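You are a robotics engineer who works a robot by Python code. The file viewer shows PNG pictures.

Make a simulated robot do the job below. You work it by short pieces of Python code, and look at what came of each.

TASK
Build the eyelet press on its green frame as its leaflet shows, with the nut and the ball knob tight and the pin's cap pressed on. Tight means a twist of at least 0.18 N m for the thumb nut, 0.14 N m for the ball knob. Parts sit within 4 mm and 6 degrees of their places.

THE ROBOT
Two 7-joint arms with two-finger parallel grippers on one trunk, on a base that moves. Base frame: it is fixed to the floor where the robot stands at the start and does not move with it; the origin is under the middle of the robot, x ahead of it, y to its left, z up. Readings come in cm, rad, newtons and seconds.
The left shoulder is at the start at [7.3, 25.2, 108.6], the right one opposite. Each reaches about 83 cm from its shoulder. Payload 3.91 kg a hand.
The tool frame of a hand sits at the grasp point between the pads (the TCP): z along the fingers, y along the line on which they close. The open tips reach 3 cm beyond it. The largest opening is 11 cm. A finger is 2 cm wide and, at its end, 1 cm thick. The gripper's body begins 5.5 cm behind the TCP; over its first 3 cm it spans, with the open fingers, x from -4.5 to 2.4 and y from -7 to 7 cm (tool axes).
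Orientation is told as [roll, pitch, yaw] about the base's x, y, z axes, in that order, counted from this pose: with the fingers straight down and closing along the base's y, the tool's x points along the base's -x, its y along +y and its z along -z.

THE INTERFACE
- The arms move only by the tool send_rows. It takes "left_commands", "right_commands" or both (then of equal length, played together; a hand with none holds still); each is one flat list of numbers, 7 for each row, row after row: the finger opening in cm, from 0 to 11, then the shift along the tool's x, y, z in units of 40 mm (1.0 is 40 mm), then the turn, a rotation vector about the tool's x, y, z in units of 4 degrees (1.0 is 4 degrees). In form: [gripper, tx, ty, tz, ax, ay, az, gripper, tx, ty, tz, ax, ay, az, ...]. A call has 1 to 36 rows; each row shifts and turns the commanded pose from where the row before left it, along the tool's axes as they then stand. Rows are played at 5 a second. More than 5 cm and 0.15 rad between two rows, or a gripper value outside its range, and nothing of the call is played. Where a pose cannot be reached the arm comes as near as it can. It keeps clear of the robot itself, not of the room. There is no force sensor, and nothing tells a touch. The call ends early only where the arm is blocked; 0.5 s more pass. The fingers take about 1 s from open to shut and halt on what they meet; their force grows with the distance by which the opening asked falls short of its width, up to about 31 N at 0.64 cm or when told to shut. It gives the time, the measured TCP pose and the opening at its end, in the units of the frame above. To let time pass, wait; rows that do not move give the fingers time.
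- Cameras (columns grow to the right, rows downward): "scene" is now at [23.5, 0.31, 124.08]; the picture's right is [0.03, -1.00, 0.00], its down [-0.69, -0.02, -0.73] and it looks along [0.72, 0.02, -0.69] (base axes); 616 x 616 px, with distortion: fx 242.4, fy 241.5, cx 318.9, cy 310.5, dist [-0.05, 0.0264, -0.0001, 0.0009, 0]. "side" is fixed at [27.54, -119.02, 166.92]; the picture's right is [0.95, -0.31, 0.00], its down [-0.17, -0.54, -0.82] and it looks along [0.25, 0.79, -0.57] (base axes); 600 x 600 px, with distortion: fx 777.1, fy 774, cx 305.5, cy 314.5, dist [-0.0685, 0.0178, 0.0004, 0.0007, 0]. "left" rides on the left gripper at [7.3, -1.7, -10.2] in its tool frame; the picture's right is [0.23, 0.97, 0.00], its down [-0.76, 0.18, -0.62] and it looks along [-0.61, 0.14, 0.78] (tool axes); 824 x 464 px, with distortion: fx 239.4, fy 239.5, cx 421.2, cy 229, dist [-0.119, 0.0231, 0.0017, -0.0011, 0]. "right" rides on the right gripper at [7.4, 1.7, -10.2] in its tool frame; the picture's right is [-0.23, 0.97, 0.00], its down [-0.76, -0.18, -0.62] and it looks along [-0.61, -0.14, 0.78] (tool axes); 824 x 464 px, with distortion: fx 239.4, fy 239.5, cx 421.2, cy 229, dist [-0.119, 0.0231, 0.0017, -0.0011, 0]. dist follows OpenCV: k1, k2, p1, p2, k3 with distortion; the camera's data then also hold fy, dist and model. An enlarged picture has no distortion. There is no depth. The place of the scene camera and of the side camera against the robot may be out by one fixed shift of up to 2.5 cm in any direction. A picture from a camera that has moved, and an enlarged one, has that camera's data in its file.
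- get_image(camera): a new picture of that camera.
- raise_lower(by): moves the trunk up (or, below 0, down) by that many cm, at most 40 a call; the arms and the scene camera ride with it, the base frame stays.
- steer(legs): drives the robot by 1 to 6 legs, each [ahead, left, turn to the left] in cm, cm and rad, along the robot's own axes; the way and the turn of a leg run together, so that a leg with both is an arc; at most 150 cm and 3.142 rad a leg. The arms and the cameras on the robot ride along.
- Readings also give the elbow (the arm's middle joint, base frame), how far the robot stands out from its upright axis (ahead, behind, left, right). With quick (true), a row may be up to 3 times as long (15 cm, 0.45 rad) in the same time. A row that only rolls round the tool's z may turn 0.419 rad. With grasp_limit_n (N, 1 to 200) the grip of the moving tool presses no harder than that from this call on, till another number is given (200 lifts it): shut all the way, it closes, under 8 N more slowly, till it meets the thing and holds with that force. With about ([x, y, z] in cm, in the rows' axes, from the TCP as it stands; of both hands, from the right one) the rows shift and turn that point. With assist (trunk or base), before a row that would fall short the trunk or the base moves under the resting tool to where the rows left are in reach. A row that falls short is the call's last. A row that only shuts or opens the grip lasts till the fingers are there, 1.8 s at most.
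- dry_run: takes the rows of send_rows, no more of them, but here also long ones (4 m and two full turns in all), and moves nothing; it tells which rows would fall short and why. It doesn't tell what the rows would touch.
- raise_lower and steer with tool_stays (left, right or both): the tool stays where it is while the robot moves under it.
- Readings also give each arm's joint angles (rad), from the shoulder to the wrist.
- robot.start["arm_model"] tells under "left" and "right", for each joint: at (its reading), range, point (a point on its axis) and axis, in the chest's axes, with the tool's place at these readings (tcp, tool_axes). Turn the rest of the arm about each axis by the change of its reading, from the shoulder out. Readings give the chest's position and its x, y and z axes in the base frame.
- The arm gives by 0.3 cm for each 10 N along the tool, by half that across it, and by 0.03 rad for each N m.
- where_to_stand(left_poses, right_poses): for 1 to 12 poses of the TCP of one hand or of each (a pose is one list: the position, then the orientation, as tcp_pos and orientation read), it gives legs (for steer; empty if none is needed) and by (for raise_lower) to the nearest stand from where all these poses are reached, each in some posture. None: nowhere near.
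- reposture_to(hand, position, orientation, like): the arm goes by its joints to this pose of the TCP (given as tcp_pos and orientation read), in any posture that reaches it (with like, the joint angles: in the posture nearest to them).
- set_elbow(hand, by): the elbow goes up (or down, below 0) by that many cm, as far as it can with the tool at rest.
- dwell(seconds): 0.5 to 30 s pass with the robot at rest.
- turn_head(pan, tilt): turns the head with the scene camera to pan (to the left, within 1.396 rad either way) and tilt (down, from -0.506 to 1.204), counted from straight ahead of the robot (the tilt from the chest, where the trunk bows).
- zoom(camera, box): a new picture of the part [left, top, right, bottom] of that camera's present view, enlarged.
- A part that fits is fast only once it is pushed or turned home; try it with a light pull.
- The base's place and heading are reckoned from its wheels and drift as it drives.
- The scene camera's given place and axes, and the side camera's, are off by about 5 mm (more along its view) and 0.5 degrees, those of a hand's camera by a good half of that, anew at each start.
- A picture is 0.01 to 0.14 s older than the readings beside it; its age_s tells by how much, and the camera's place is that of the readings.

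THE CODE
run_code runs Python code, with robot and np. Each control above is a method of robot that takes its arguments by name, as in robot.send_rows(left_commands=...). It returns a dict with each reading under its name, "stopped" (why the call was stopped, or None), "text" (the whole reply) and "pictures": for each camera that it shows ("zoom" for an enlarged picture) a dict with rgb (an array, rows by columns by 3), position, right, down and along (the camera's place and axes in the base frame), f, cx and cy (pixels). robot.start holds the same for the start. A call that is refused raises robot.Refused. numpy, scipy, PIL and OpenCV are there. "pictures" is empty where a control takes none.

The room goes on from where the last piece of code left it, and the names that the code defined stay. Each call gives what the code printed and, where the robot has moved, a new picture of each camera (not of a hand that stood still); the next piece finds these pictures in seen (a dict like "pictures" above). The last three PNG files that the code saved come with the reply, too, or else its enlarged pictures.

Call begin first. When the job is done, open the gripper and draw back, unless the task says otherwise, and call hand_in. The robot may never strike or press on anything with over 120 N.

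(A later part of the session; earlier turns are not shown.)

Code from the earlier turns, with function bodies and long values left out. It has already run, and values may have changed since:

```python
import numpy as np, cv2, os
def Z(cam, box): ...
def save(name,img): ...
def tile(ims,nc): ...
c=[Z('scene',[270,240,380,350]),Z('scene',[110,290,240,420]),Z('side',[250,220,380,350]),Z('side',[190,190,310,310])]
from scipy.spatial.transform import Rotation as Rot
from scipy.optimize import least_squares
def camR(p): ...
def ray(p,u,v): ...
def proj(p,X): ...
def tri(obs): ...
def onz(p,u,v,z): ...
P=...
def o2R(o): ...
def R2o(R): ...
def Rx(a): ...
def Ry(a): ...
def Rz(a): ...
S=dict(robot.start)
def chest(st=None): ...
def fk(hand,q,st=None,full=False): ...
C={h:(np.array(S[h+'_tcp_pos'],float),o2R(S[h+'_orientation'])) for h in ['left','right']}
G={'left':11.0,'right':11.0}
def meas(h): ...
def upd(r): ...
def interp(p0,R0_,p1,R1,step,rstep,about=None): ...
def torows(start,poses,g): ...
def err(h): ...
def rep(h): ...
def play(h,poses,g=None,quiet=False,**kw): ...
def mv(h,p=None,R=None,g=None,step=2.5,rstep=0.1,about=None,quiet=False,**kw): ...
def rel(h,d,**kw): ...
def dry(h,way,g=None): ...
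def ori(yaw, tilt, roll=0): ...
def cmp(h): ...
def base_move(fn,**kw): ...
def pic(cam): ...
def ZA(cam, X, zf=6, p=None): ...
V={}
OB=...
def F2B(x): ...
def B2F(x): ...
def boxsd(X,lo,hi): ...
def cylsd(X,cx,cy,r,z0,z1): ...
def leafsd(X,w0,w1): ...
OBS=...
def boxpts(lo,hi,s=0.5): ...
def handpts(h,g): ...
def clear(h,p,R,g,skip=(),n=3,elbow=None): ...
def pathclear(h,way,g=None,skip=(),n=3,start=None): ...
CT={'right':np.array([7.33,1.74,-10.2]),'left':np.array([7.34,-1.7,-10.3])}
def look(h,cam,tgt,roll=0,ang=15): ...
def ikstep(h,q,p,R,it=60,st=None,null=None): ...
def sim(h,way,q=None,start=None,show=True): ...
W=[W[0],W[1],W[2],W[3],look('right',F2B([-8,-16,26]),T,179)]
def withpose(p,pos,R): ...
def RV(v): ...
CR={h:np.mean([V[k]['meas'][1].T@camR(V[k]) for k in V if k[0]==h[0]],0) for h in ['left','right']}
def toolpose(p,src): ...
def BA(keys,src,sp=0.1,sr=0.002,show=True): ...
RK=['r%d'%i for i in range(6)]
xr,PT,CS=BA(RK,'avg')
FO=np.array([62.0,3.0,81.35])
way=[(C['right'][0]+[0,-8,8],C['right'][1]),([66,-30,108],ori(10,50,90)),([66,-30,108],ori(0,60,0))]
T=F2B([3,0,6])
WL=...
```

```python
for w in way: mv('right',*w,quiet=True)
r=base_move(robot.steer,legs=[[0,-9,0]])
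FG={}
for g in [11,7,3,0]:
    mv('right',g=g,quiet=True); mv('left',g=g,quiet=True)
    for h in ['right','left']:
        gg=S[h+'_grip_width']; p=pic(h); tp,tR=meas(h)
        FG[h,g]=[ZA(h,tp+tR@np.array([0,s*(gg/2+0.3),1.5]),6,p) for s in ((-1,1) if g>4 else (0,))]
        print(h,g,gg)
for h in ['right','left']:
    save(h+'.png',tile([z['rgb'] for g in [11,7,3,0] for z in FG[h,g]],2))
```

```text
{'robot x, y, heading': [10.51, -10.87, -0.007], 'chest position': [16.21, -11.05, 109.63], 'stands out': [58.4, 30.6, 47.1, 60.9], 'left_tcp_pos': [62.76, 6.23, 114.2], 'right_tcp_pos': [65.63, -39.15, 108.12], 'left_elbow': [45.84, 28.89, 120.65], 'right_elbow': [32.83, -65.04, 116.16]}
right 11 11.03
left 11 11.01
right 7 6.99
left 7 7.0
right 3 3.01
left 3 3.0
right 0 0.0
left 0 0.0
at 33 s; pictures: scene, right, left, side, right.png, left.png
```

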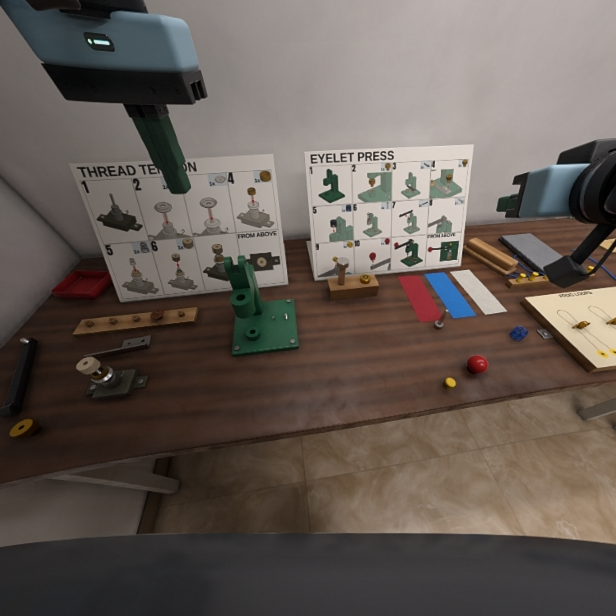

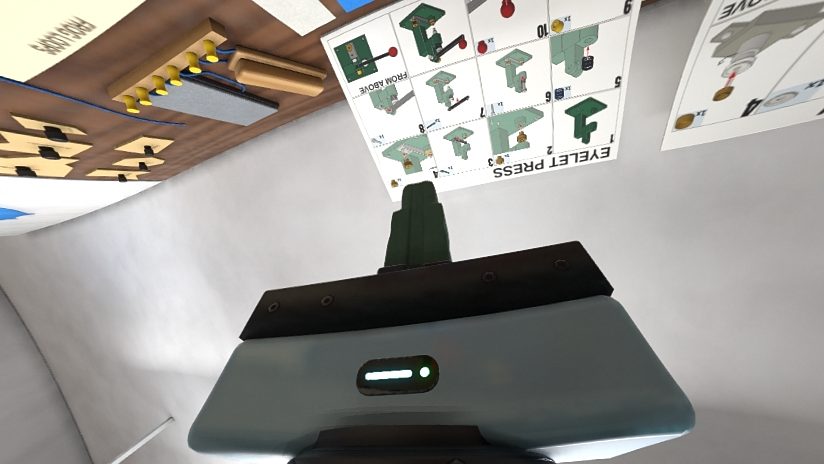

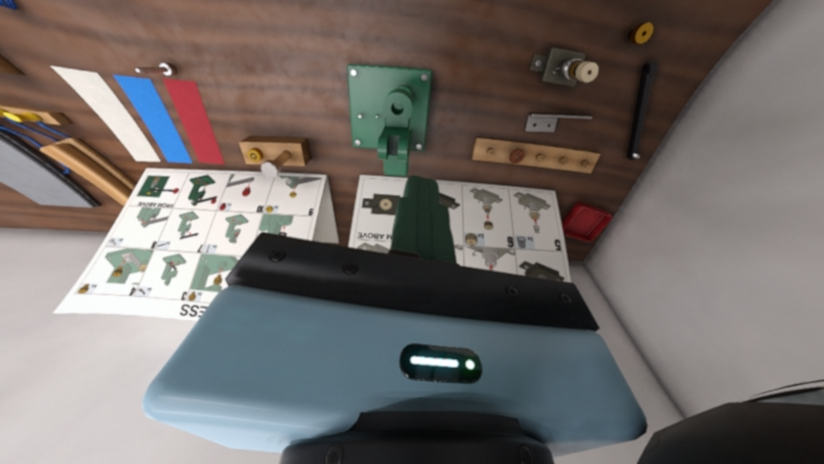

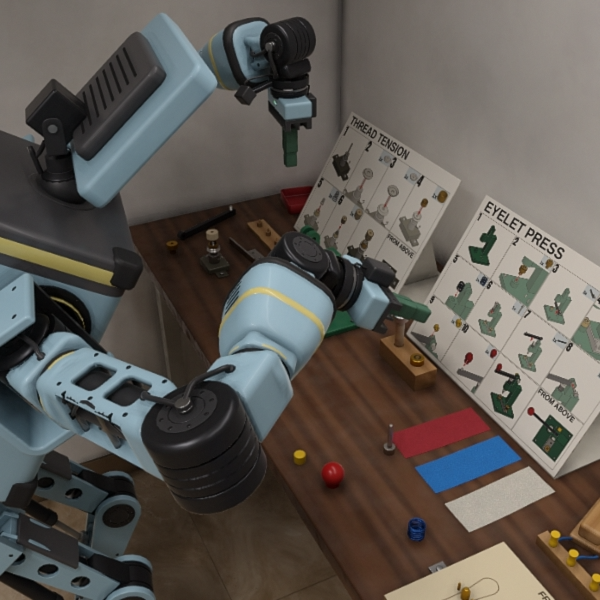

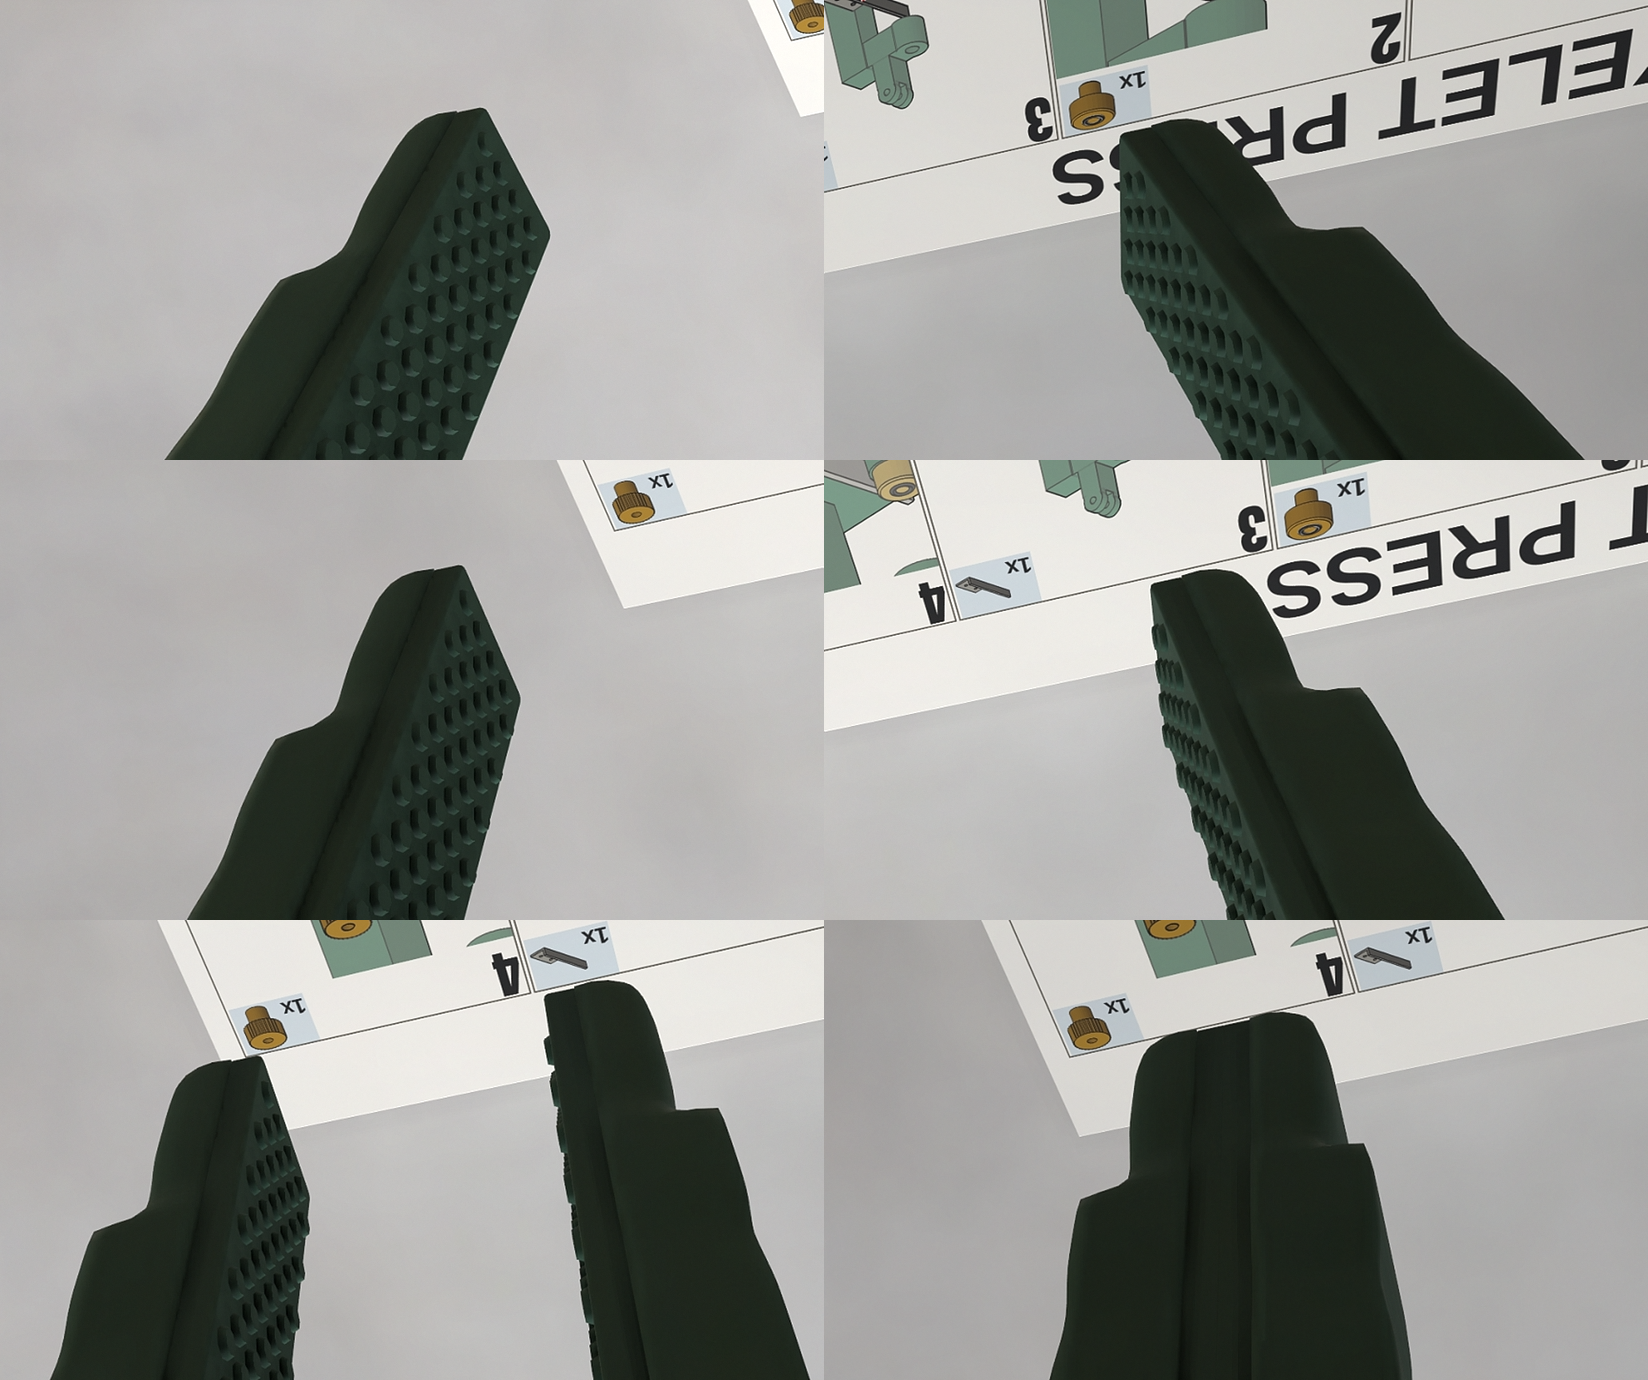

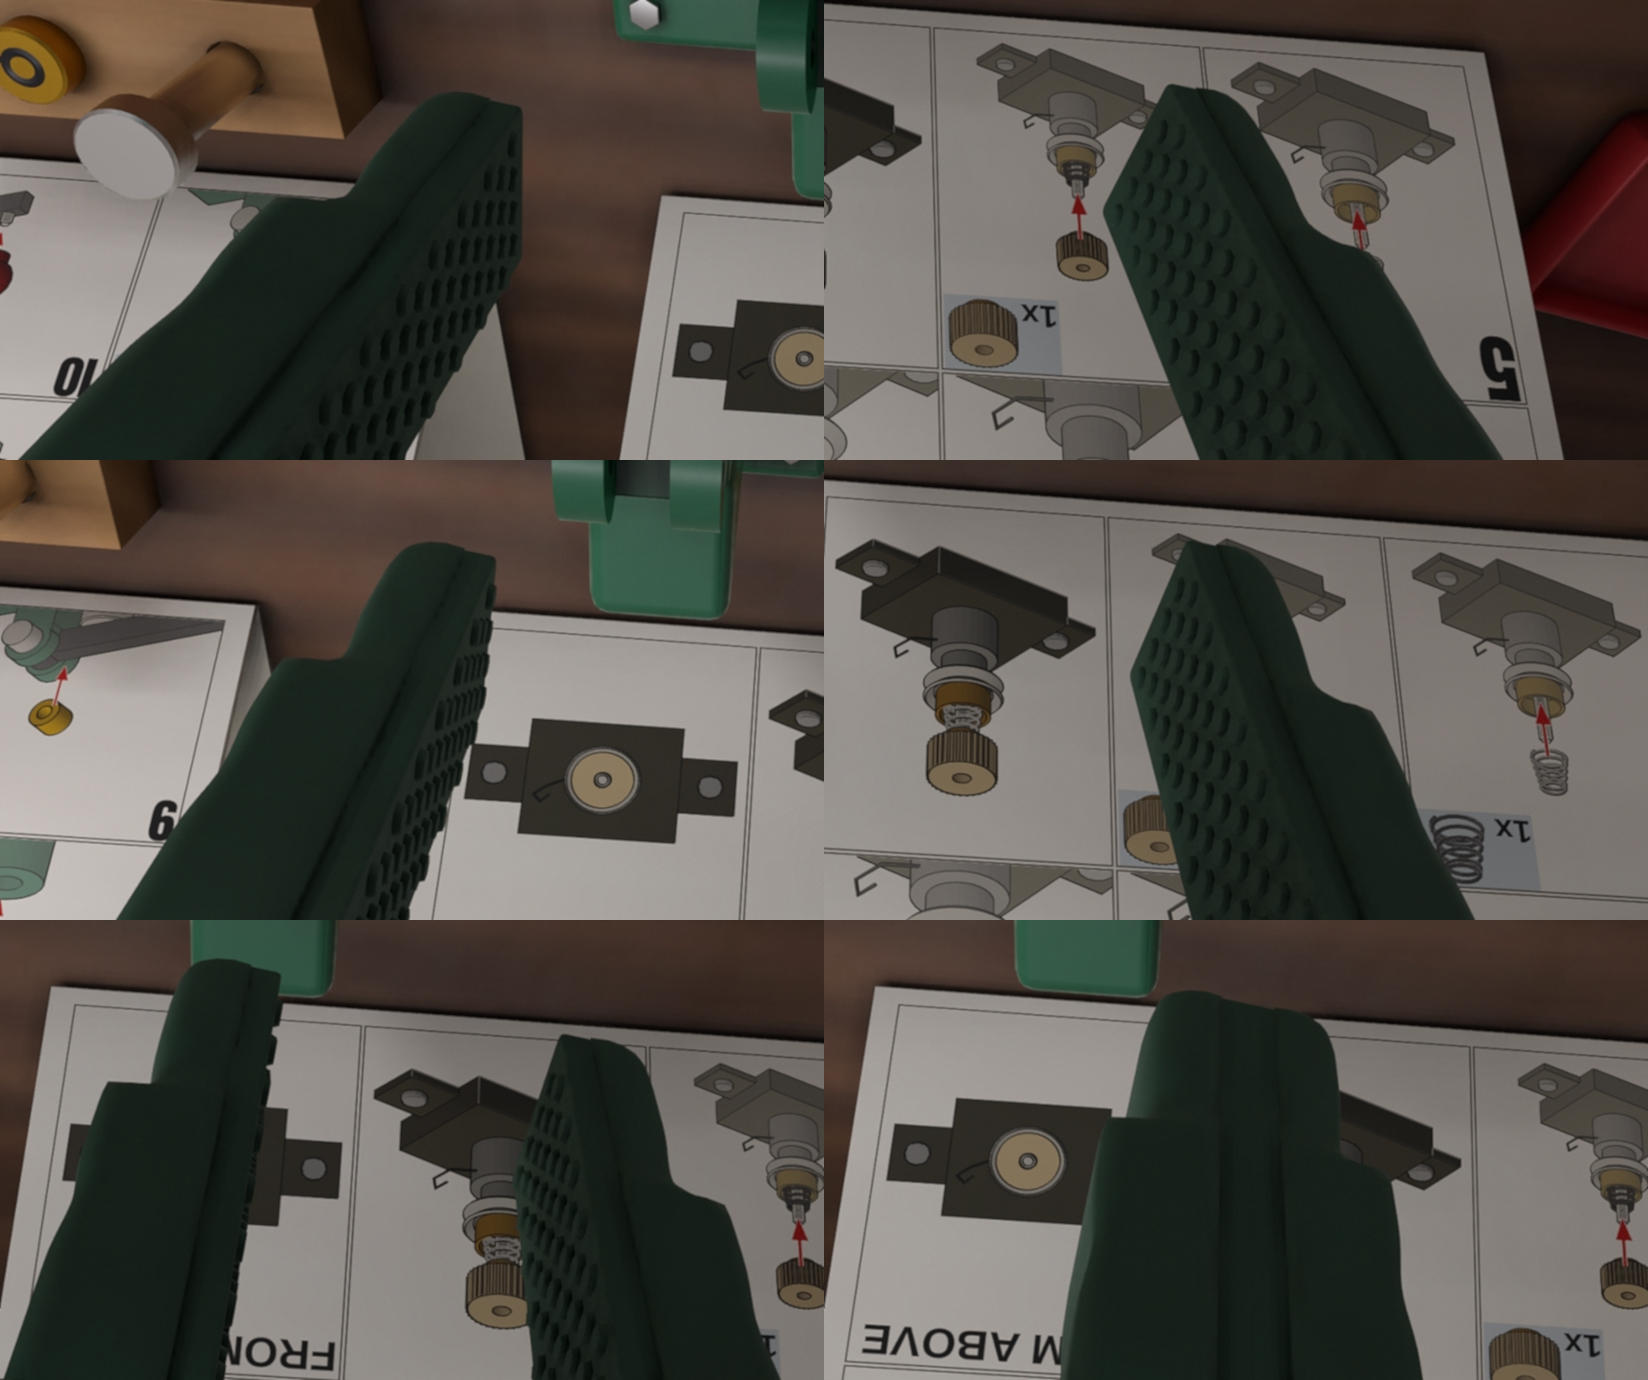

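```python
FOB={'right':[(11,0,-1,1,486,107),(11,0,-1,-1,551,235),(11,1,1,1,296,131),(11,1,1,-1,298,290),(7,0,-1,1,463,105),(7,0,-1,-1,521,239),(7,1,1,1,327,123),(3,0,-1,1,262,135),(3,0,-1,-1,310,277),(3,0,1,1,544,73)],
'left':[(11,0,-1,1,522,106),(11,0,-1,-1,522,262),(11,1,1,1,344,84),(11,1,1,-1,279,212),(7,0,-1,1,496,97),(7,1,1,1,361,80),(7,1,1,-1,306,215),(3,0,-1,1,281,53),(3,0,1,1,561,114),(3,0,1,-1,513,258)]}
def fres(h,x,a,dl,zt=3.0):
    r=[]
    for g,i,s,sx,u,v in FOB[h]:
        z=FG[h,g][i]; cam=withpose(z,CT[h]+x[:3],RV(x[3:6])@CR[h])
        r+=list(proj(cam,[sx*a,s*(z['grip']/2+dl),zt])-[u,v])
    return np.array(r)
for h in ['right','left']:
    s=least_squares(lambda x:np.r_[fres(h,x,x[6],x[7]),x[3:6]/0.005],np.r_[np.zeros(6),1,0])
    print(h,s.x[:3],np.degrees(s.x[3:6]),s.x[6:],s.fun.round(1))
s=least_squares(lambda x:np.r_[fres('right',x,x[6],x[7]),(x[3:6]-xr[3:6])/0.0005],np.r_[np.zeros(6),1,0]); print(s.x[:3],np.degrees(s.x[3:6]),s.x[6:],s.fun.std())
def wallclr(e): return 55.3-B2F(e)[1]-7
print(wallclr(S['left_elbow']))
WL=[look('left',F2B([-16,12,22]),T,0),look('left',F2B([-13,13,21]),T,-50),look('left',F2B([-6,18,26]),T,-90),look('left',F2B([2,20,28]),T,-160),look('left',F2B([-5,16,30]),T,-179)]
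for w in WL: print(w[0],np.degrees(R2o(w[1])),clear('left',*w,3))
print(pathclear('left',WL,3)); sim('left',WL); dry('left',WL)
```

```text
right [ 0.588  0.102 -0.631] [-0.035  0.163 -0.044] [0.994 0.087] [-2.1 -1.4  1.1  0.2  0.8  2.7  0.3 -4.5  0.6 -1.8  2.   1.3 -1.4  1.1 -1.5 -0.9 -0.   2.   0.6  1.1 -0.1  0.6 -0.2]
left [ 0.31   0.    -0.719] [ 0.211  0.106 -0.039] [0.978 0.084] [ 0.2  1.7 -0.7 -1.6  0.3 -0.9 -1.2  0.5  0.2  0.4  1.9 -0.4 -1.   1.6 -0.   0.4 -0.2 -0.7  0.2 -1.2  0.7  0.4 -0.1]
[ 0.564  0.105 -0.648] [-0.081  0.251  0.06 ] [0.992 0.089] 1.6600032494080523
20.39132359360699
[ 56.312   9.173 100.082] [  0.    -39.549 -24.176] [(6.13, 'finger', 'clevis'), (6.25, 'finger', 'head'), (6.78, 'finger', 'arm')]
[58.596 12.48  96.625] [-41.391 -20.474  21.176] [(5.25, 'finger', 'head'), (5.36, 'finger', 'clevis'), (5.54, 'finger', 'arm')]
[61.261 16.564 97.792] [-46.171  10.512  23.904] [(8.06, 'finger', 'clevis'), (9.15, 'finger', 'head'), (9.3, 'finger', 'arm')]
[61.93  18.676 97.398] [-22.691  53.359  67.351] [(9.47, 'body', 'tension'), (10.5, 'finger', 'clevis'), (10.67, 'back', 'tension')]
[55.458 14.326 99.189] [ -0.964  51.691 123.107] [(9.68, 'finger', 'clevis'), (9.79, 'finger', 'head'), (10.18, 'finger', 'arm')]
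[(5.03, 'finger', 'clevis'), (5.23, 'finger', 'head'), (5.54, 'finger', 'arm')]
 q [ 2.19  1.13 -1.41  2.44 -1.92  1.27 -2.19] elb [ 35.  43. 110.] worst 0.0
 q [ 1.99  1.33 -1.4   2.28 -1.67  0.85 -1.91] elb [ 29.  46. 108.] worst 0.0
 q [ 1.99  1.27 -1.36  1.87 -0.99  1.07 -2.17] elb [ 31.  45. 108.] worst 0.0
 q [ 1.98  1.25 -1.43  1.69 -0.7   1.15 -1.52] elb [ 31.  45. 107.] worst 0.0
 q [ 2.13  1.49 -1.51  2.3  -1.34  0.74 -0.23] elb [ 24.  47. 109.] worst 0.0
every row is in reach
at 33 s; pictures: scene, side
```

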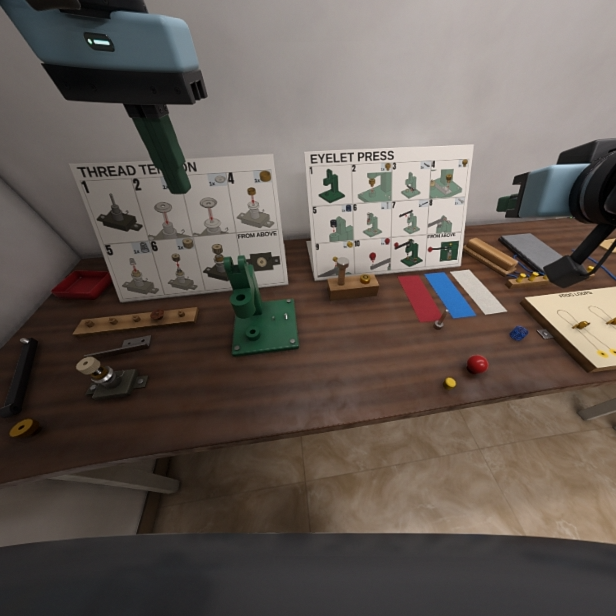

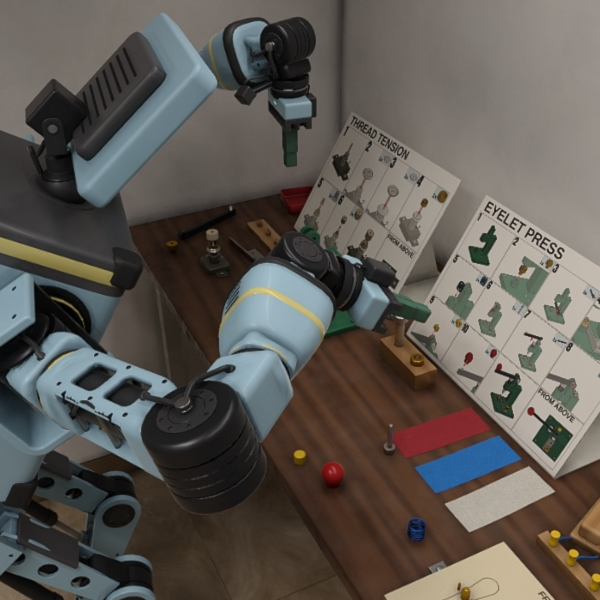

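```python
r=base_move(robot.steer,legs=[[0,-4.5,0]])
def simclr(h,way,g=None,skip=()):
    g=G[h] if g is None else g
    q=np.array(S[h+'_joint angles'],float); cur=C[h]; best={}; worst=0
    for p,R in way:
        for pp,RR in interp(*cur,np.array(p,float),R,1.5,0.1):
            q,e=ikstep(h,q,pp,RR,12); worst=max(worst,e); el=fk(h,q,full=True)[2][3]
            for d_,k,o in clear(h,pp,RR,g,skip,8,elbow=el): best[(k,o)]=min(best.get((k,o),99),d_)
        cur=(np.array(p,float),R)
    return sorted([(v,)+k for k,v in best.items()])[:4],round(float(worst),4),np.round(q,2)
def go(h,way,g=None,minc=1.5,skip=(),**kw):
    cl,worst,q=simclr(h,way,g,skip)
    poses=[(np.array(p,float),R) for p,R in way]
    t=robot.dry_run(**{h+'_commands':[float(x) for row in torows(C[h],poses,G[h] if g is None else g) for x in row]})['text']
    if cl[0][0]<minc or 'every row' not in t:
        print('NOT MOVED',cl,worst,q,t); raise RuntimeError('not moved')
    print('clear',cl[:3])
    ps=[];cur=C[h]
    for p,R in poses: ps+=interp(*cur,p,R,kw.get('step',2.5),kw.get('rstep',0.1)); cur=(p,R)
    return play(h,ps,g)
WL[0]=look('left',F2B([-13,12,23]),T,0)
print(simclr('left',WL,9))
for i,w in enumerate(WL):
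    go('left',[w],g=9)
    V['l%d'%(i+1)]=ZA('left',F2B([3,-2,7.5]),2.2)
save('t1.png',tile([V['l%d'%i]['rgb'] for i in (1,2)],1))
save('t2.png',tile([V['l%d'%i]['rgb'] for i in (3,4)],1))
save('t3.png',V['l5']['rgb'])
```

```text
{'robot x, y, heading': [10.55, -15.43, -0.007], 'chest position': [16.14, -15.25, 109.52], 'stands out': [58.4, 30.6, 47.1, 60.9], 'left_tcp_pos': [62.73, 1.91, 114.2], 'right_tcp_pos': [65.7, -43.58, 108.16], 'left_elbow': [45.73, 24.39, 120.91], 'right_elbow': [32.49, -69.47, 116.1]}
([(3.23, 'fore', 'wall'), (3.44, 'finger', 'clevis'), (4.75, 'finger', 'head'), (5.14, 'finger', 'arm')], 0.0, array([ 2.07,  1.58, -1.45,  2.23, -1.18,  0.79, -0.45]))
clear [(4.71, 'finger', 'clevis'), (5.05, 'finger', 'head'), (5.84, 'finger', 'arm')]
left tcp [ 58.48   9.02 100.02] err [-0.202  0.205 -0.027] rot [-0.165 -0.203 -0.14 ] grip 9.02 q [2.19, 1.208, -1.414, 2.285, -1.742, 1.223, -2.51] elb [32.75, 39.85, 110.1]
clear [(3.44, 'finger', 'clevis'), (4.72, 'fore', 'wall'), (4.75, 'finger', 'head')]
left tcp [58.56 12.54 96.62] err [-0.036  0.06  -0.005] rot [-0.199  0.128 -0.143] grip 9.02 q [1.991, 1.429, -1.395, 2.222, -1.517, 0.838, -2.122] elb [26.02, 42.3, 108.19]
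clear [(3.62, 'finger', 'clevis'), (4.89, 'fore', 'wall'), (5.48, 'finger', 'head')]
left tcp [61.34 16.69 97.85] err [0.079 0.126 0.058] rot [-0.147  0.031 -0.39 ] grip 9.02 q [1.99, 1.319, -1.377, 1.782, -0.92, 1.143, -2.306] elb [29.21, 41.48, 108.2]
clear [(6.42, 'finger', 'clevis'), (6.42, 'fore', 'wall'), (9.21, 'finger', 'column')]
left tcp [61.91 18.64 97.42] err [-0.02  -0.036  0.022] rot [ 0.002  0.112 -0.053] grip 9.02 q [2.016, 1.286, -1.478, 1.588, -0.644, 1.251, -1.62] elb [30.39, 41.0, 107.8]
clear [(3.28, 'fore', 'wall'), (9.73, 'body', 'tension'), (9.86, 'finger', 'clevis')]
left tcp [55.53 14.3  99.3 ] err [ 0.072 -0.026  0.111] rot [-0.189 -0.215  0.005] grip 9.02 q [2.066, 1.578, -1.449, 2.232, -1.176, 0.782, -0.457] elb [21.52, 43.08, 108.88]
at 45 s; pictures: scene, right, left, side, t1.png, t2.png, t3.png
```

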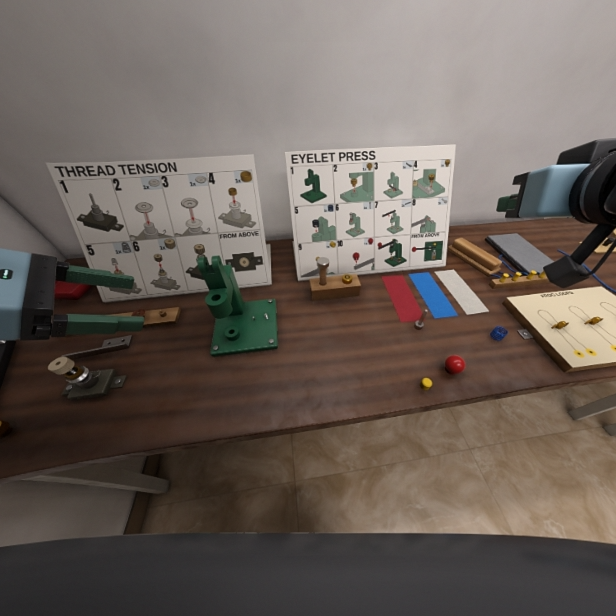

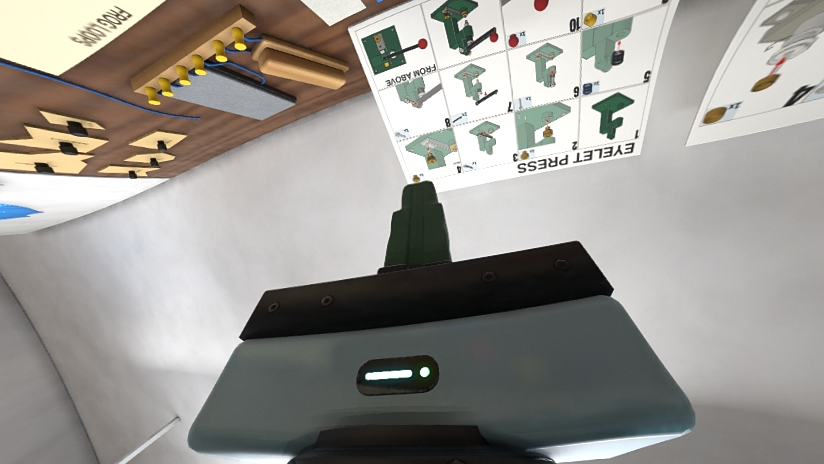

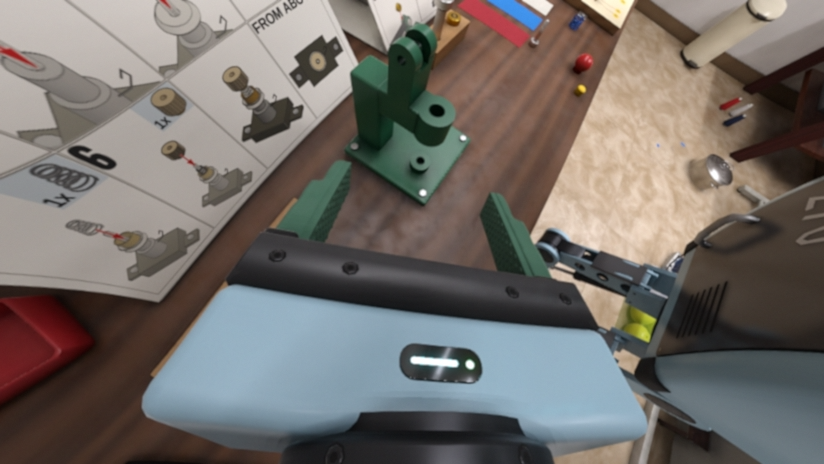

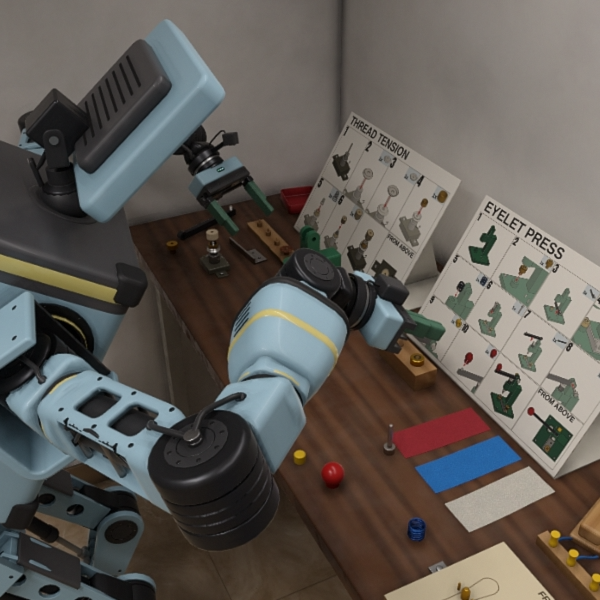

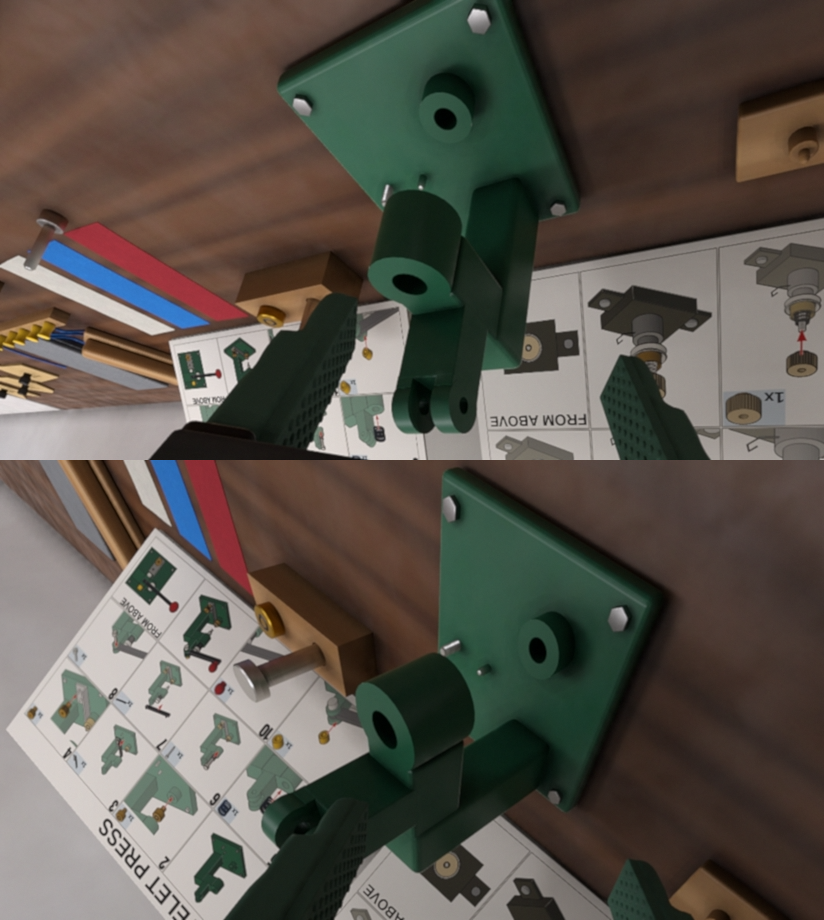

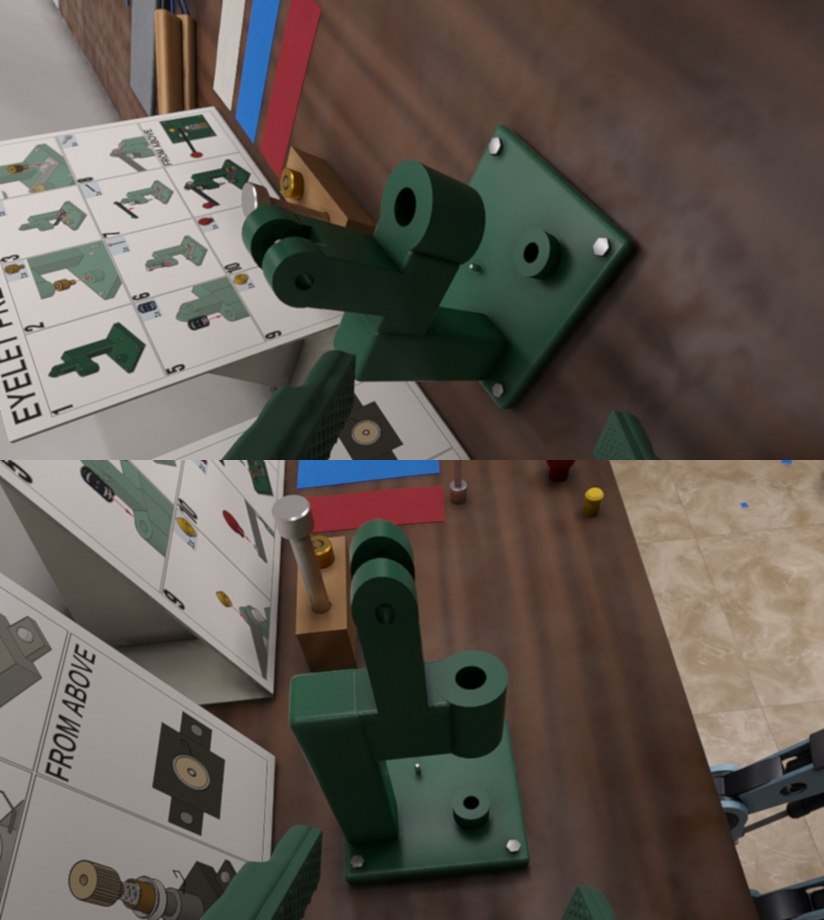

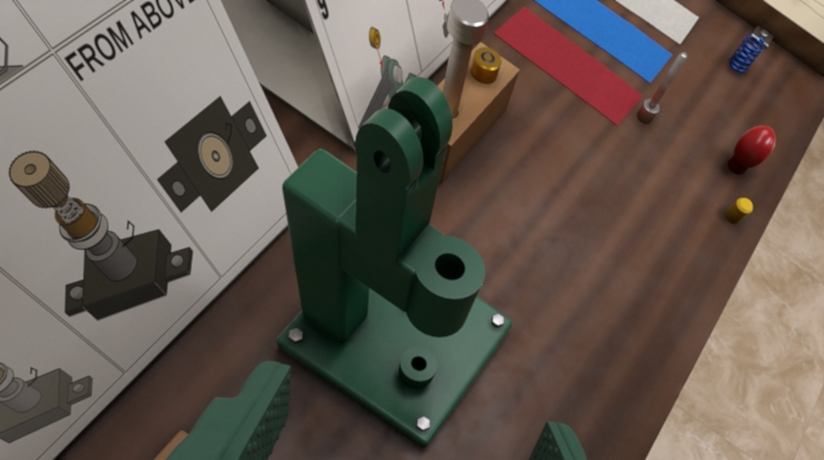

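```python
OB['l1']={'bFR':(301,106),'bFL':(479,21),'bBL':(558,210),'socket':(445,118.5),'bore':(409,283.5),'chL':(463,405.5),'dot':(532,337),'dowel':(421,188),'die':(268,321)}
OB['l2']={'bFR':(448,49),'bFL':(616.5,159),'bBL':(554,337),'socket':(537.5,190),'bore':(385,270),'dot':(446,404),'dowel':(479,211),'die':(263,160),'ram':(245,220)}
OB['l3']={'bFR':(494.5,146),'bFL':(600.5,247),'bBL':(497,390),'socket':(531,252),'bore':(405,207),'chL':(304,282),'dot':(366,432),'die':(288,184),'dowel':(471,267)}
OB['l4']={'bFL':(514,386),'bBL':(357,401),'socket':(471,343),'bore':(470,217),'chL':(385.5,153),'dot':(190.5,312),'dowel':(418,305),'ram':(292,48)}
OB['l5']={'bFR':(498.5,320),'bFL':(423.5,423.5),'bBL':(295.5,334.5),'socket':(418.5,363),'bore':(450,266),'chL':(382,161),'dot':(215.5,156),'die':(487,58)}
def BA2(keys,sess1,ztfix=None):
    names=sorted({n for k in keys for n in OB[k] if sum(n in OB[j] for j in keys)>1})
    X0=np.array([tri([(V[k],*OB[k][n]) for k in keys if n in OB[k]])[0] for n in names])
    n1=18; n0=n1+6*len(keys)
    def cams(x):
        out={}
        for i,k in enumerate(keys):
            h=V[k]['cam']; e=x[:6] if h=='right' else x[6:12]
            p,R=toolpose(V[k],'avg'); d=x[n1+6*i:n1+6+6*i]; p=p+d[:3]; R=RV(d[3:])@R
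            if k in sess1:
                Q=RV([0,0,x[17]]); p=FO+Q@(p-FO)+[x[15],x[16],0]; R=Q@R
            out[k]=withpose(V[k],p+R@(CT[h]+e[:3]),R@RV(e[3:6])@CR[h])
        return out
    def f(x,px=False):
        cs=cams(x); X=x[n0:].reshape(-1,3); r=[]
        for k in keys:
            for n in OB[k]:
                if n in names: r+=list((proj(cs[k],X[names.index(n)])-OB[k][n])/0.6)
        if px: return np.array(r)*0.6
        return np.r_[r,fres('right',x[:6],x[12],x[13],x[14])/1.6,fres('left',x[6:12],x[12],x[13],x[14])/1.6,(x[14]-3)/(ztfix or 0.3),x[:3]/0.4,x[6:9]/0.4,x[3:6]/0.007,x[9:12]/0.007,x[17]/0.01,(x[n1:n0].reshape(-1,6)/np.r_[[0.06]*3,[0.002]*3]).ravel()]
    x0=np.r_[np.zeros(n0),X0.ravel()]; x0[12]=1;x0[14]=3
    s=least_squares(f,x0,loss='soft_l1',f_scale=2,x_scale='jac'); x=s.x
    cov=np.sqrt(np.diag(np.linalg.inv(s.jac.T@s.jac)))
    print('cost',s.cost,'px',f(x,True).std()); print('R',x[:3],np.degrees(x[3:6]),'L',x[6:9],np.degrees(x[9:12]),'finger',x[12:15],cov[12:15],'sess',x[15:17],np.degrees(x[17]))
    d=x[n1:n0].reshape(-1,6).copy(); d[:,3:]=np.degrees(d[:,3:]); print(d)
    return x,dict(zip(names,x[n0:].reshape(-1,3))),cams(x)
KS=RK+['l%d'%i for i in range(6)]
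xx,PT,CS=BA2(KS,RK+['l0'])
for n,X in PT.items(): print(n,X,B2F(X))
```

```text
cost 150.68628370630358 px 0.8406511137958882
R [ 0.515  0.095 -0.694] [-0.137  0.308  0.123] L [ 0.387 -0.028 -0.698] [ 0.058 -0.285  0.006] finger [0.979 0.076 2.925] [0.006 0.01  0.074] sess [-0.021  0.133] -0.1409944256328103
[[ 0.005 -0.01  -0.011  0.033 -0.013  0.046]
 [ 0.011 -0.012  0.036  0.     0.087 -0.123]
 [-0.026 -0.038  0.172  0.073 -0.037  0.004]
 [ 0.009  0.012  0.026  0.098  0.029 -0.076]
 [-0.005  0.029 -0.056 -0.064  0.184 -0.074]
 [-0.035 -0.018 -0.009 -0.033 -0.14   0.322]
 [ 0.04   0.037  0.023 -0.042  0.055  0.033]
 [ 0.017  0.01  -0.01  -0.052  0.156  0.113]
 [-0.052  0.001  0.002  0.194 -0.069 -0.017]
 [-0.011  0.051 -0.099  0.025 -0.385  0.2  ]
 [ 0.018 -0.047 -0.043  0.077  0.019 -0.05 ]
 [ 0.024 -0.014  0.014 -0.11  -0.171 -0.29 ]]
bBL [70.085  7.561 81.839] [8.647 3.376 0.489]
bBR [71.574 -3.677 81.906] [ 8.538 -7.959  0.556]
bFL [58.613  5.92  81.839] [-2.942  3.368  0.489]
bFR [60.176 -5.275 81.829] [-2.972 -7.936  0.479]
bore [61.856  3.081 93.06 ] [-0.131  0.101 11.71 ]
chL [65.246  5.202 97.68 ] [ 3.524  1.723 16.33 ]
chR [65.743  2.064 97.631] [ 3.574 -1.455 16.281]
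die [ 76.532 -22.151  84.799] [ 10.844 -26.948   3.449]
dot [81.143  3.411 86.007] [19.01  -2.291  4.657]
dowel [66.201 -0.713 82.282] [ 3.636 -4.268  0.932]
fh1 [60.697 30.128 80.612] [ 2.533 27.041 -0.738]
fh2 [61.378 27.44  80.527] [ 2.828 24.284 -0.823]
ram [ 75.568 -16.221  90.32 ] [ 10.724 -20.941   8.97 ]
socket [61.831  3.068 82.879] [-0.158  0.091  1.529]
stud [66.606 -3.464 82.767] [ 3.649 -7.049  1.417]
at 45 s; pictures: none, as the robot has not moved
```

```python
def BA3(keys,sess1,sp=0.06,sr=0.002,sf=0.02,show=False,sk=0.01):
    names=sorted({n for k in keys for n in OB[k] if sum(n in OB[j] for j in keys)>1})
    X0=np.array([PT[n] for n in names])
    n1=26; n0=n1+6*len(keys)
    def intr(z,h,x):
        e=x[18:22] if h=='right' else x[22:26]
        z=dict(z); s=z['f']/239.4; z['cx']=z['cx']+e[1]*s; z['cy']=z['cy']+e[2]*s; z['f']=z['f']*(1+e[0]); z['dist']=[e[3],0,0,0,0]; return z
    def cams(x):
        out={}
        for i,k in enumerate(keys):
            h=V[k]['cam']; e=x[:6] if h=='right' else x[6:12]
            p,R=toolpose(V[k],'avg'); d=x[n1+6*i:n1+6+6*i]; p=p+d[:3]; R=RV(d[3:])@R
            if k in sess1:
                Q=RV([0,0,x[17]]); p=FO+Q@(p-FO)+[x[15],x[16],0]; R=Q@R
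            out[k]=intr(withpose(V[k],p+R@(CT[h]+e[:3]),R@RV(e[3:6])@CR[h]),h,x)
        return out
    def fr(h,x):
        r=[]; e=x[:6] if h=='right' else x[6:12]
        for g,i,s,sx,u,v in FOB[h]:
            z=FG[h,g][i]; cam=intr(withpose(z,CT[h]+e[:3],RV(e[3:6])@CR[h]),h,x)
            r+=list(proj(cam,[sx*x[12],s*(z['grip']/2+x[13]),x[14]])-[u,v])
        return np.array(r)
    def f(x,px=False):
        cs=cams(x); X=x[n0:].reshape(-1,3); r=[];lab=[]
        for k in keys:
            for n in OB[k]:
                if n in names: r+=list((proj(cs[k],X[names.index(n)])-OB[k][n])/0.6);lab.append((k,n))
        if px: return np.array(r)*0.6,lab
        return np.r_[r,fr('right',x)/1.6,fr('left',x)/1.6,(x[14]-3)/0.3,x[:3]/0.4,x[6:9]/0.4,x[3:6]/0.007,x[9:12]/0.007,x[17]/0.01,x[18:26]/np.array([sf,sf*150,sf*150,sk]*2),(x[n1:n0].reshape(-1,6)/np.r_[[sp]*3,[sr]*3]).ravel()]
    x0=np.r_[np.zeros(n0),X0.ravel()]; x0[:18]=xx[:18]
    s=least_squares(f,x0,loss='soft_l1',f_scale=2,x_scale='jac'); x=s.x
    r,lab=f(x,True)
    print('cost',s.cost,'px',r.std(),'finger px',fr('right',x).std(),fr('left',x).std()); print('R',x[:3],np.degrees(x[3:6]),'L',x[6:9],np.degrees(x[9:12]),'finger',x[12:15],'sess',x[15:17],np.degrees(x[17]),'intr',x[18:26])
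    print([(l,e.round(1)) for l,e in zip(lab,r.reshape(-1,2)) if np.abs(e).max()>1.5])
    if show:
        d=x[n1:n0].reshape(-1,6).copy(); d[:,3:]=np.degrees(d[:,3:]); print(d)
    return x,dict(zip(names,x[n0:].reshape(-1,3))),cams(x)
_=BA3(KS,RK+['l0'],sf=1e-5,sk=1e-5)
x3,PT3,CS3=BA3(KS,RK+['l0'],show=True)
_=BA3(KS,RK+['l0'],sp=0.3,sr=0.01,show=True)
```

```text
cost 150.68625394541962 px 0.8406508549624263 finger px 1.9742934961461491 1.1669019568977588
R [ 0.515  0.095 -0.694] [-0.137  0.308  0.123] L [ 0.387 -0.028 -0.698] [ 0.058 -0.285  0.006] finger [0.979 0.076 2.925] sess [-0.021  0.133] -0.14099400137160564 intr [-0. -0.  0. -0.  0.  0. -0. -0.]
[(('l1', 'dot'), array([-3.2,  9.1])), (('l1', 'dowel'), array([-0.9, -1.8])), (('l1', 'die'), array([ 2.4, -0.4]))]
cost 144.90641868609057 px 0.8202538838013143 finger px 1.8802286420193834 1.1735816482438464
R [ 0.519  0.074 -0.687] [0.177 0.066 0.24 ] L [ 0.455 -0.011 -0.842] [ 0.097 -0.173  0.037] finger [0.979 0.074 2.939] sess [-0.011  0.135] -0.10911512976647261 intr [ 0.    -1.562  1.41  -0.005  0.011  0.341  0.256  0.   ]
[(('l1', 'dot'), array([-2.6,  9.1])), (('l1', 'dowel'), array([-0.8, -1.9])), (('l1', 'die'), array([ 2. , -0.5]))]
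[[-0.008 -0.002 -0.022  0.056 -0.007 -0.001]
 [ 0.015 -0.021  0.034 -0.009  0.092 -0.088]
 [-0.016 -0.039  0.166  0.058 -0.023 -0.015]
 [ 0.015  0.006  0.015  0.084  0.032 -0.05 ]
 [-0.009  0.033 -0.069 -0.077  0.191 -0.046]
 [-0.026 -0.009 -0.021 -0.07  -0.144  0.361]
 [ 0.029  0.032  0.043 -0.096  0.053  0.012]
 [ 0.023  0.003  0.    -0.022  0.136  0.105]
 [-0.05   0.002  0.006  0.214 -0.081 -0.021]
 [-0.015  0.065 -0.081  0.039 -0.372  0.193]
 [ 0.021 -0.05  -0.044  0.076  0.03  -0.043]
 [ 0.018 -0.016  0.018 -0.146 -0.166 -0.284]]
cost 103.14234014660107 px 0.834215299188693 finger px 1.7140170018139433 0.9927248003232397
R [ 0.505  0.04  -0.403] [0.147 0.053 0.126] L [ 0.467 -0.006 -0.659] [ 0.205 -0.023 -0.031] finger [0.982 0.08  3.216] sess [0.078 0.036] -0.07548398636157572 intr [-0.002 -1.627  1.595 -0.007  0.014  0.331  0.222  0.002]
[(('l1', 'dot'), array([-3.1, 10.2])), (('l1', 'dowel'), array([-0.8, -1.6]))]
[[ 0.014  0.112 -0.061  0.155 -0.14  -0.076]
 [-0.013 -0.009  0.131  0.066  0.166 -0.15 ]
 [-0.09  -0.113  0.215  0.131 -0.018 -0.07 ]
 [ 0.061 -0.023 -0.022  0.079  0.116 -0.064]
 [-0.016  0.042 -0.14  -0.306  0.4    0.032]
 [-0.086 -0.086 -0.097 -0.019 -0.007  0.535]
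 [ 0.131  0.077  0.114 -0.171  0.177 -0.126]
 [ 0.091 -0.071  0.083 -0.03   0.242  0.228]
 [-0.083 -0.011  0.089  0.392 -0.302  0.035]
 [-0.039  0.115 -0.102 -0.021 -0.66   0.317]
 [ 0.042 -0.065 -0.133  0.124 -0.09  -0.08 ]
 [-0.011  0.033 -0.068 -0.239 -0.258 -0.455]]
at 45 s; pictures: none, as the robot has not moved
```

```python
del OB['l1']['dot']
xx,PT,CS=BA2(KS,RK+['l0'])
HE={'right':xx[:6],'left':xx[6:12]}
FO=(PT['socket']+PT['bore'])/2; FO[2]=PT['socket'][2]-1.5; FY=7.95
PF={n:B2F(X) for n,X in PT.items()}
for n in PF: print(n,PF[n])
FIX={}
def cal(z):
    h=z['cam']
    if h in HE:
        p,R=toolpose(z,'avg'); return withpose(z,p+R@(CT[h]+HE[h][:3]),R@RV(HE[h][3:])@CR[h])
    d=FIX.get(h,np.zeros(6)); return withpose(z,z['position']+d[:3],RV(d[3:])@camR(z))
def pnp(obs,sp=2,sr=0.02,piv=None):
    # obs: (camera, 3D point, u, v); gives a shift and a turn of the camera
    def mk(z,x):
        Q=RV(x[3:]); c0=z['position'] if piv is None else piv
        return withpose(z,c0+Q@(z['position']-c0)+x[:3],Q@camR(z))
    s=least_squares(lambda x:np.r_[np.concatenate([(proj(mk(z,x),X)-[u,v])/0.6 for z,X,u,v in obs]),x[:3]/sp,x[3:]/sr],np.zeros(6),loss='soft_l1',f_scale=2,x_scale='jac')
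    print('pnp',s.x[:3],np.degrees(s.x[3:]),'px',(s.fun[:-6]*0.6).round(1)); return s.x,mk
ob=[(P[n][1][0],PT[n],*P[n][1][1:]) for n in ['socket','bore','bFL','bFR','bBR','fh1','fh2','ram','die']]+[(c[2],PT['chR'],295,703-616)]
FIX['side'],_=pnp(ob)
def ZC(cam,X,zf=6):
    p=pic(cam); p['cam']=cam
    if cam in C: p['meas']=meas(cam); p['fk']=fk(cam,S[cam+'_joint angles'])
    return cal(ZA(cam,X,zf,cal(p)))
def gp(X,R,tp): return np.array(X,float)-R@np.array(tp,float),R   # pose that puts the tool point tp on X
Rd=ori(FY+10,48)
w0=gp(PT['die']+[0,0,3],Rd,[1,0,8])
go('right',[(C['right'][0]+[-4,5,0],ori(10,50)),w0],g=5)
V['d1']=ZC('right',PT['die']+[-0.5,3,0],4); V['s1']=ZC('scene',F2B([3,-2,6]),4)
save('t1.png',V['d1']['rgb']);save('t2.png',V['s1']['rgb'])
```

```text
cost 113.89218741187457 px 0.4895621944806414
R [ 0.516  0.094 -0.7  ] [-0.136  0.303  0.118] L [ 0.374 -0.03  -0.706] [ 0.049 -0.241  0.003] finger [0.979 0.075 2.918] [0.006 0.01  0.074] sess [-0.038  0.138] -0.18341774766839164
[[ 0.004 -0.013 -0.011  0.033 -0.011  0.043]
 [ 0.008 -0.013  0.036 -0.003  0.081 -0.123]
 [-0.027 -0.037  0.172  0.071 -0.043  0.005]
 [ 0.008  0.012  0.029  0.099  0.029 -0.074]
 [-0.003  0.031 -0.053 -0.063  0.187 -0.069]
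 [-0.035 -0.018 -0.004 -0.031 -0.145  0.317]
 [ 0.045  0.038  0.026 -0.054  0.035  0.035]
 [ 0.041  0.    -0.009 -0.056  0.317  0.222]
 [-0.06   0.003  0.001  0.184 -0.089 -0.037]
 [-0.018  0.052 -0.102  0.026 -0.41   0.186]
 [ 0.011 -0.048 -0.048  0.098  0.002 -0.081]
 [ 0.023 -0.007  0.007 -0.087 -0.161 -0.345]]
bBL [8.788 3.294 0.44 ]
bBR [ 8.698 -8.042  0.53 ]
bFL [-2.807  3.264  0.46 ]
bFR [-2.811 -8.04   0.451]
bore [ 0.015  0.007 11.683]
chL [ 3.661  1.646 16.305]
chR [ 3.723 -1.542 16.255]
die [ 11.043 -27.029   3.414]
dot [19.144 -2.366  4.649]
dowel [ 3.79  -4.359  0.903]
fh1 [ 2.627 26.952 -0.767]
fh2 [ 2.928 24.199 -0.855]
ram [ 10.909 -21.018   8.943]
socket [-0.015 -0.007  1.5  ]
stud [ 3.808 -7.14   1.389]
pnp [-2.196  0.796 -0.117] [ 0.4    0.508 -0.403] px [-0.4  0.3 -0.6 -0.1  0.   0.4  0.6 -1.  -1.  -2.2  0.  -0.4  0.4  1.  -1.9  0.8  2.8  0.2  0.7 -0.3]
clear [(3.55, 'finger', 'ram'), (7.18, 'finger', 'block'), (10.66, 'finger', 'table')]
right tcp [ 71.38 -23.76  93.87] err [-0.102  0.028 -0.02 ] rot [-0.015 -0.079 -0.174] grip 5.03 q [2.251, 0.569, -1.815, 1.897, -2.328, 1.011, -1.831] elb [46.94, -56.51, 112.52]
at 48 s; pictures: scene, right, side, t1.png, t2.png
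```

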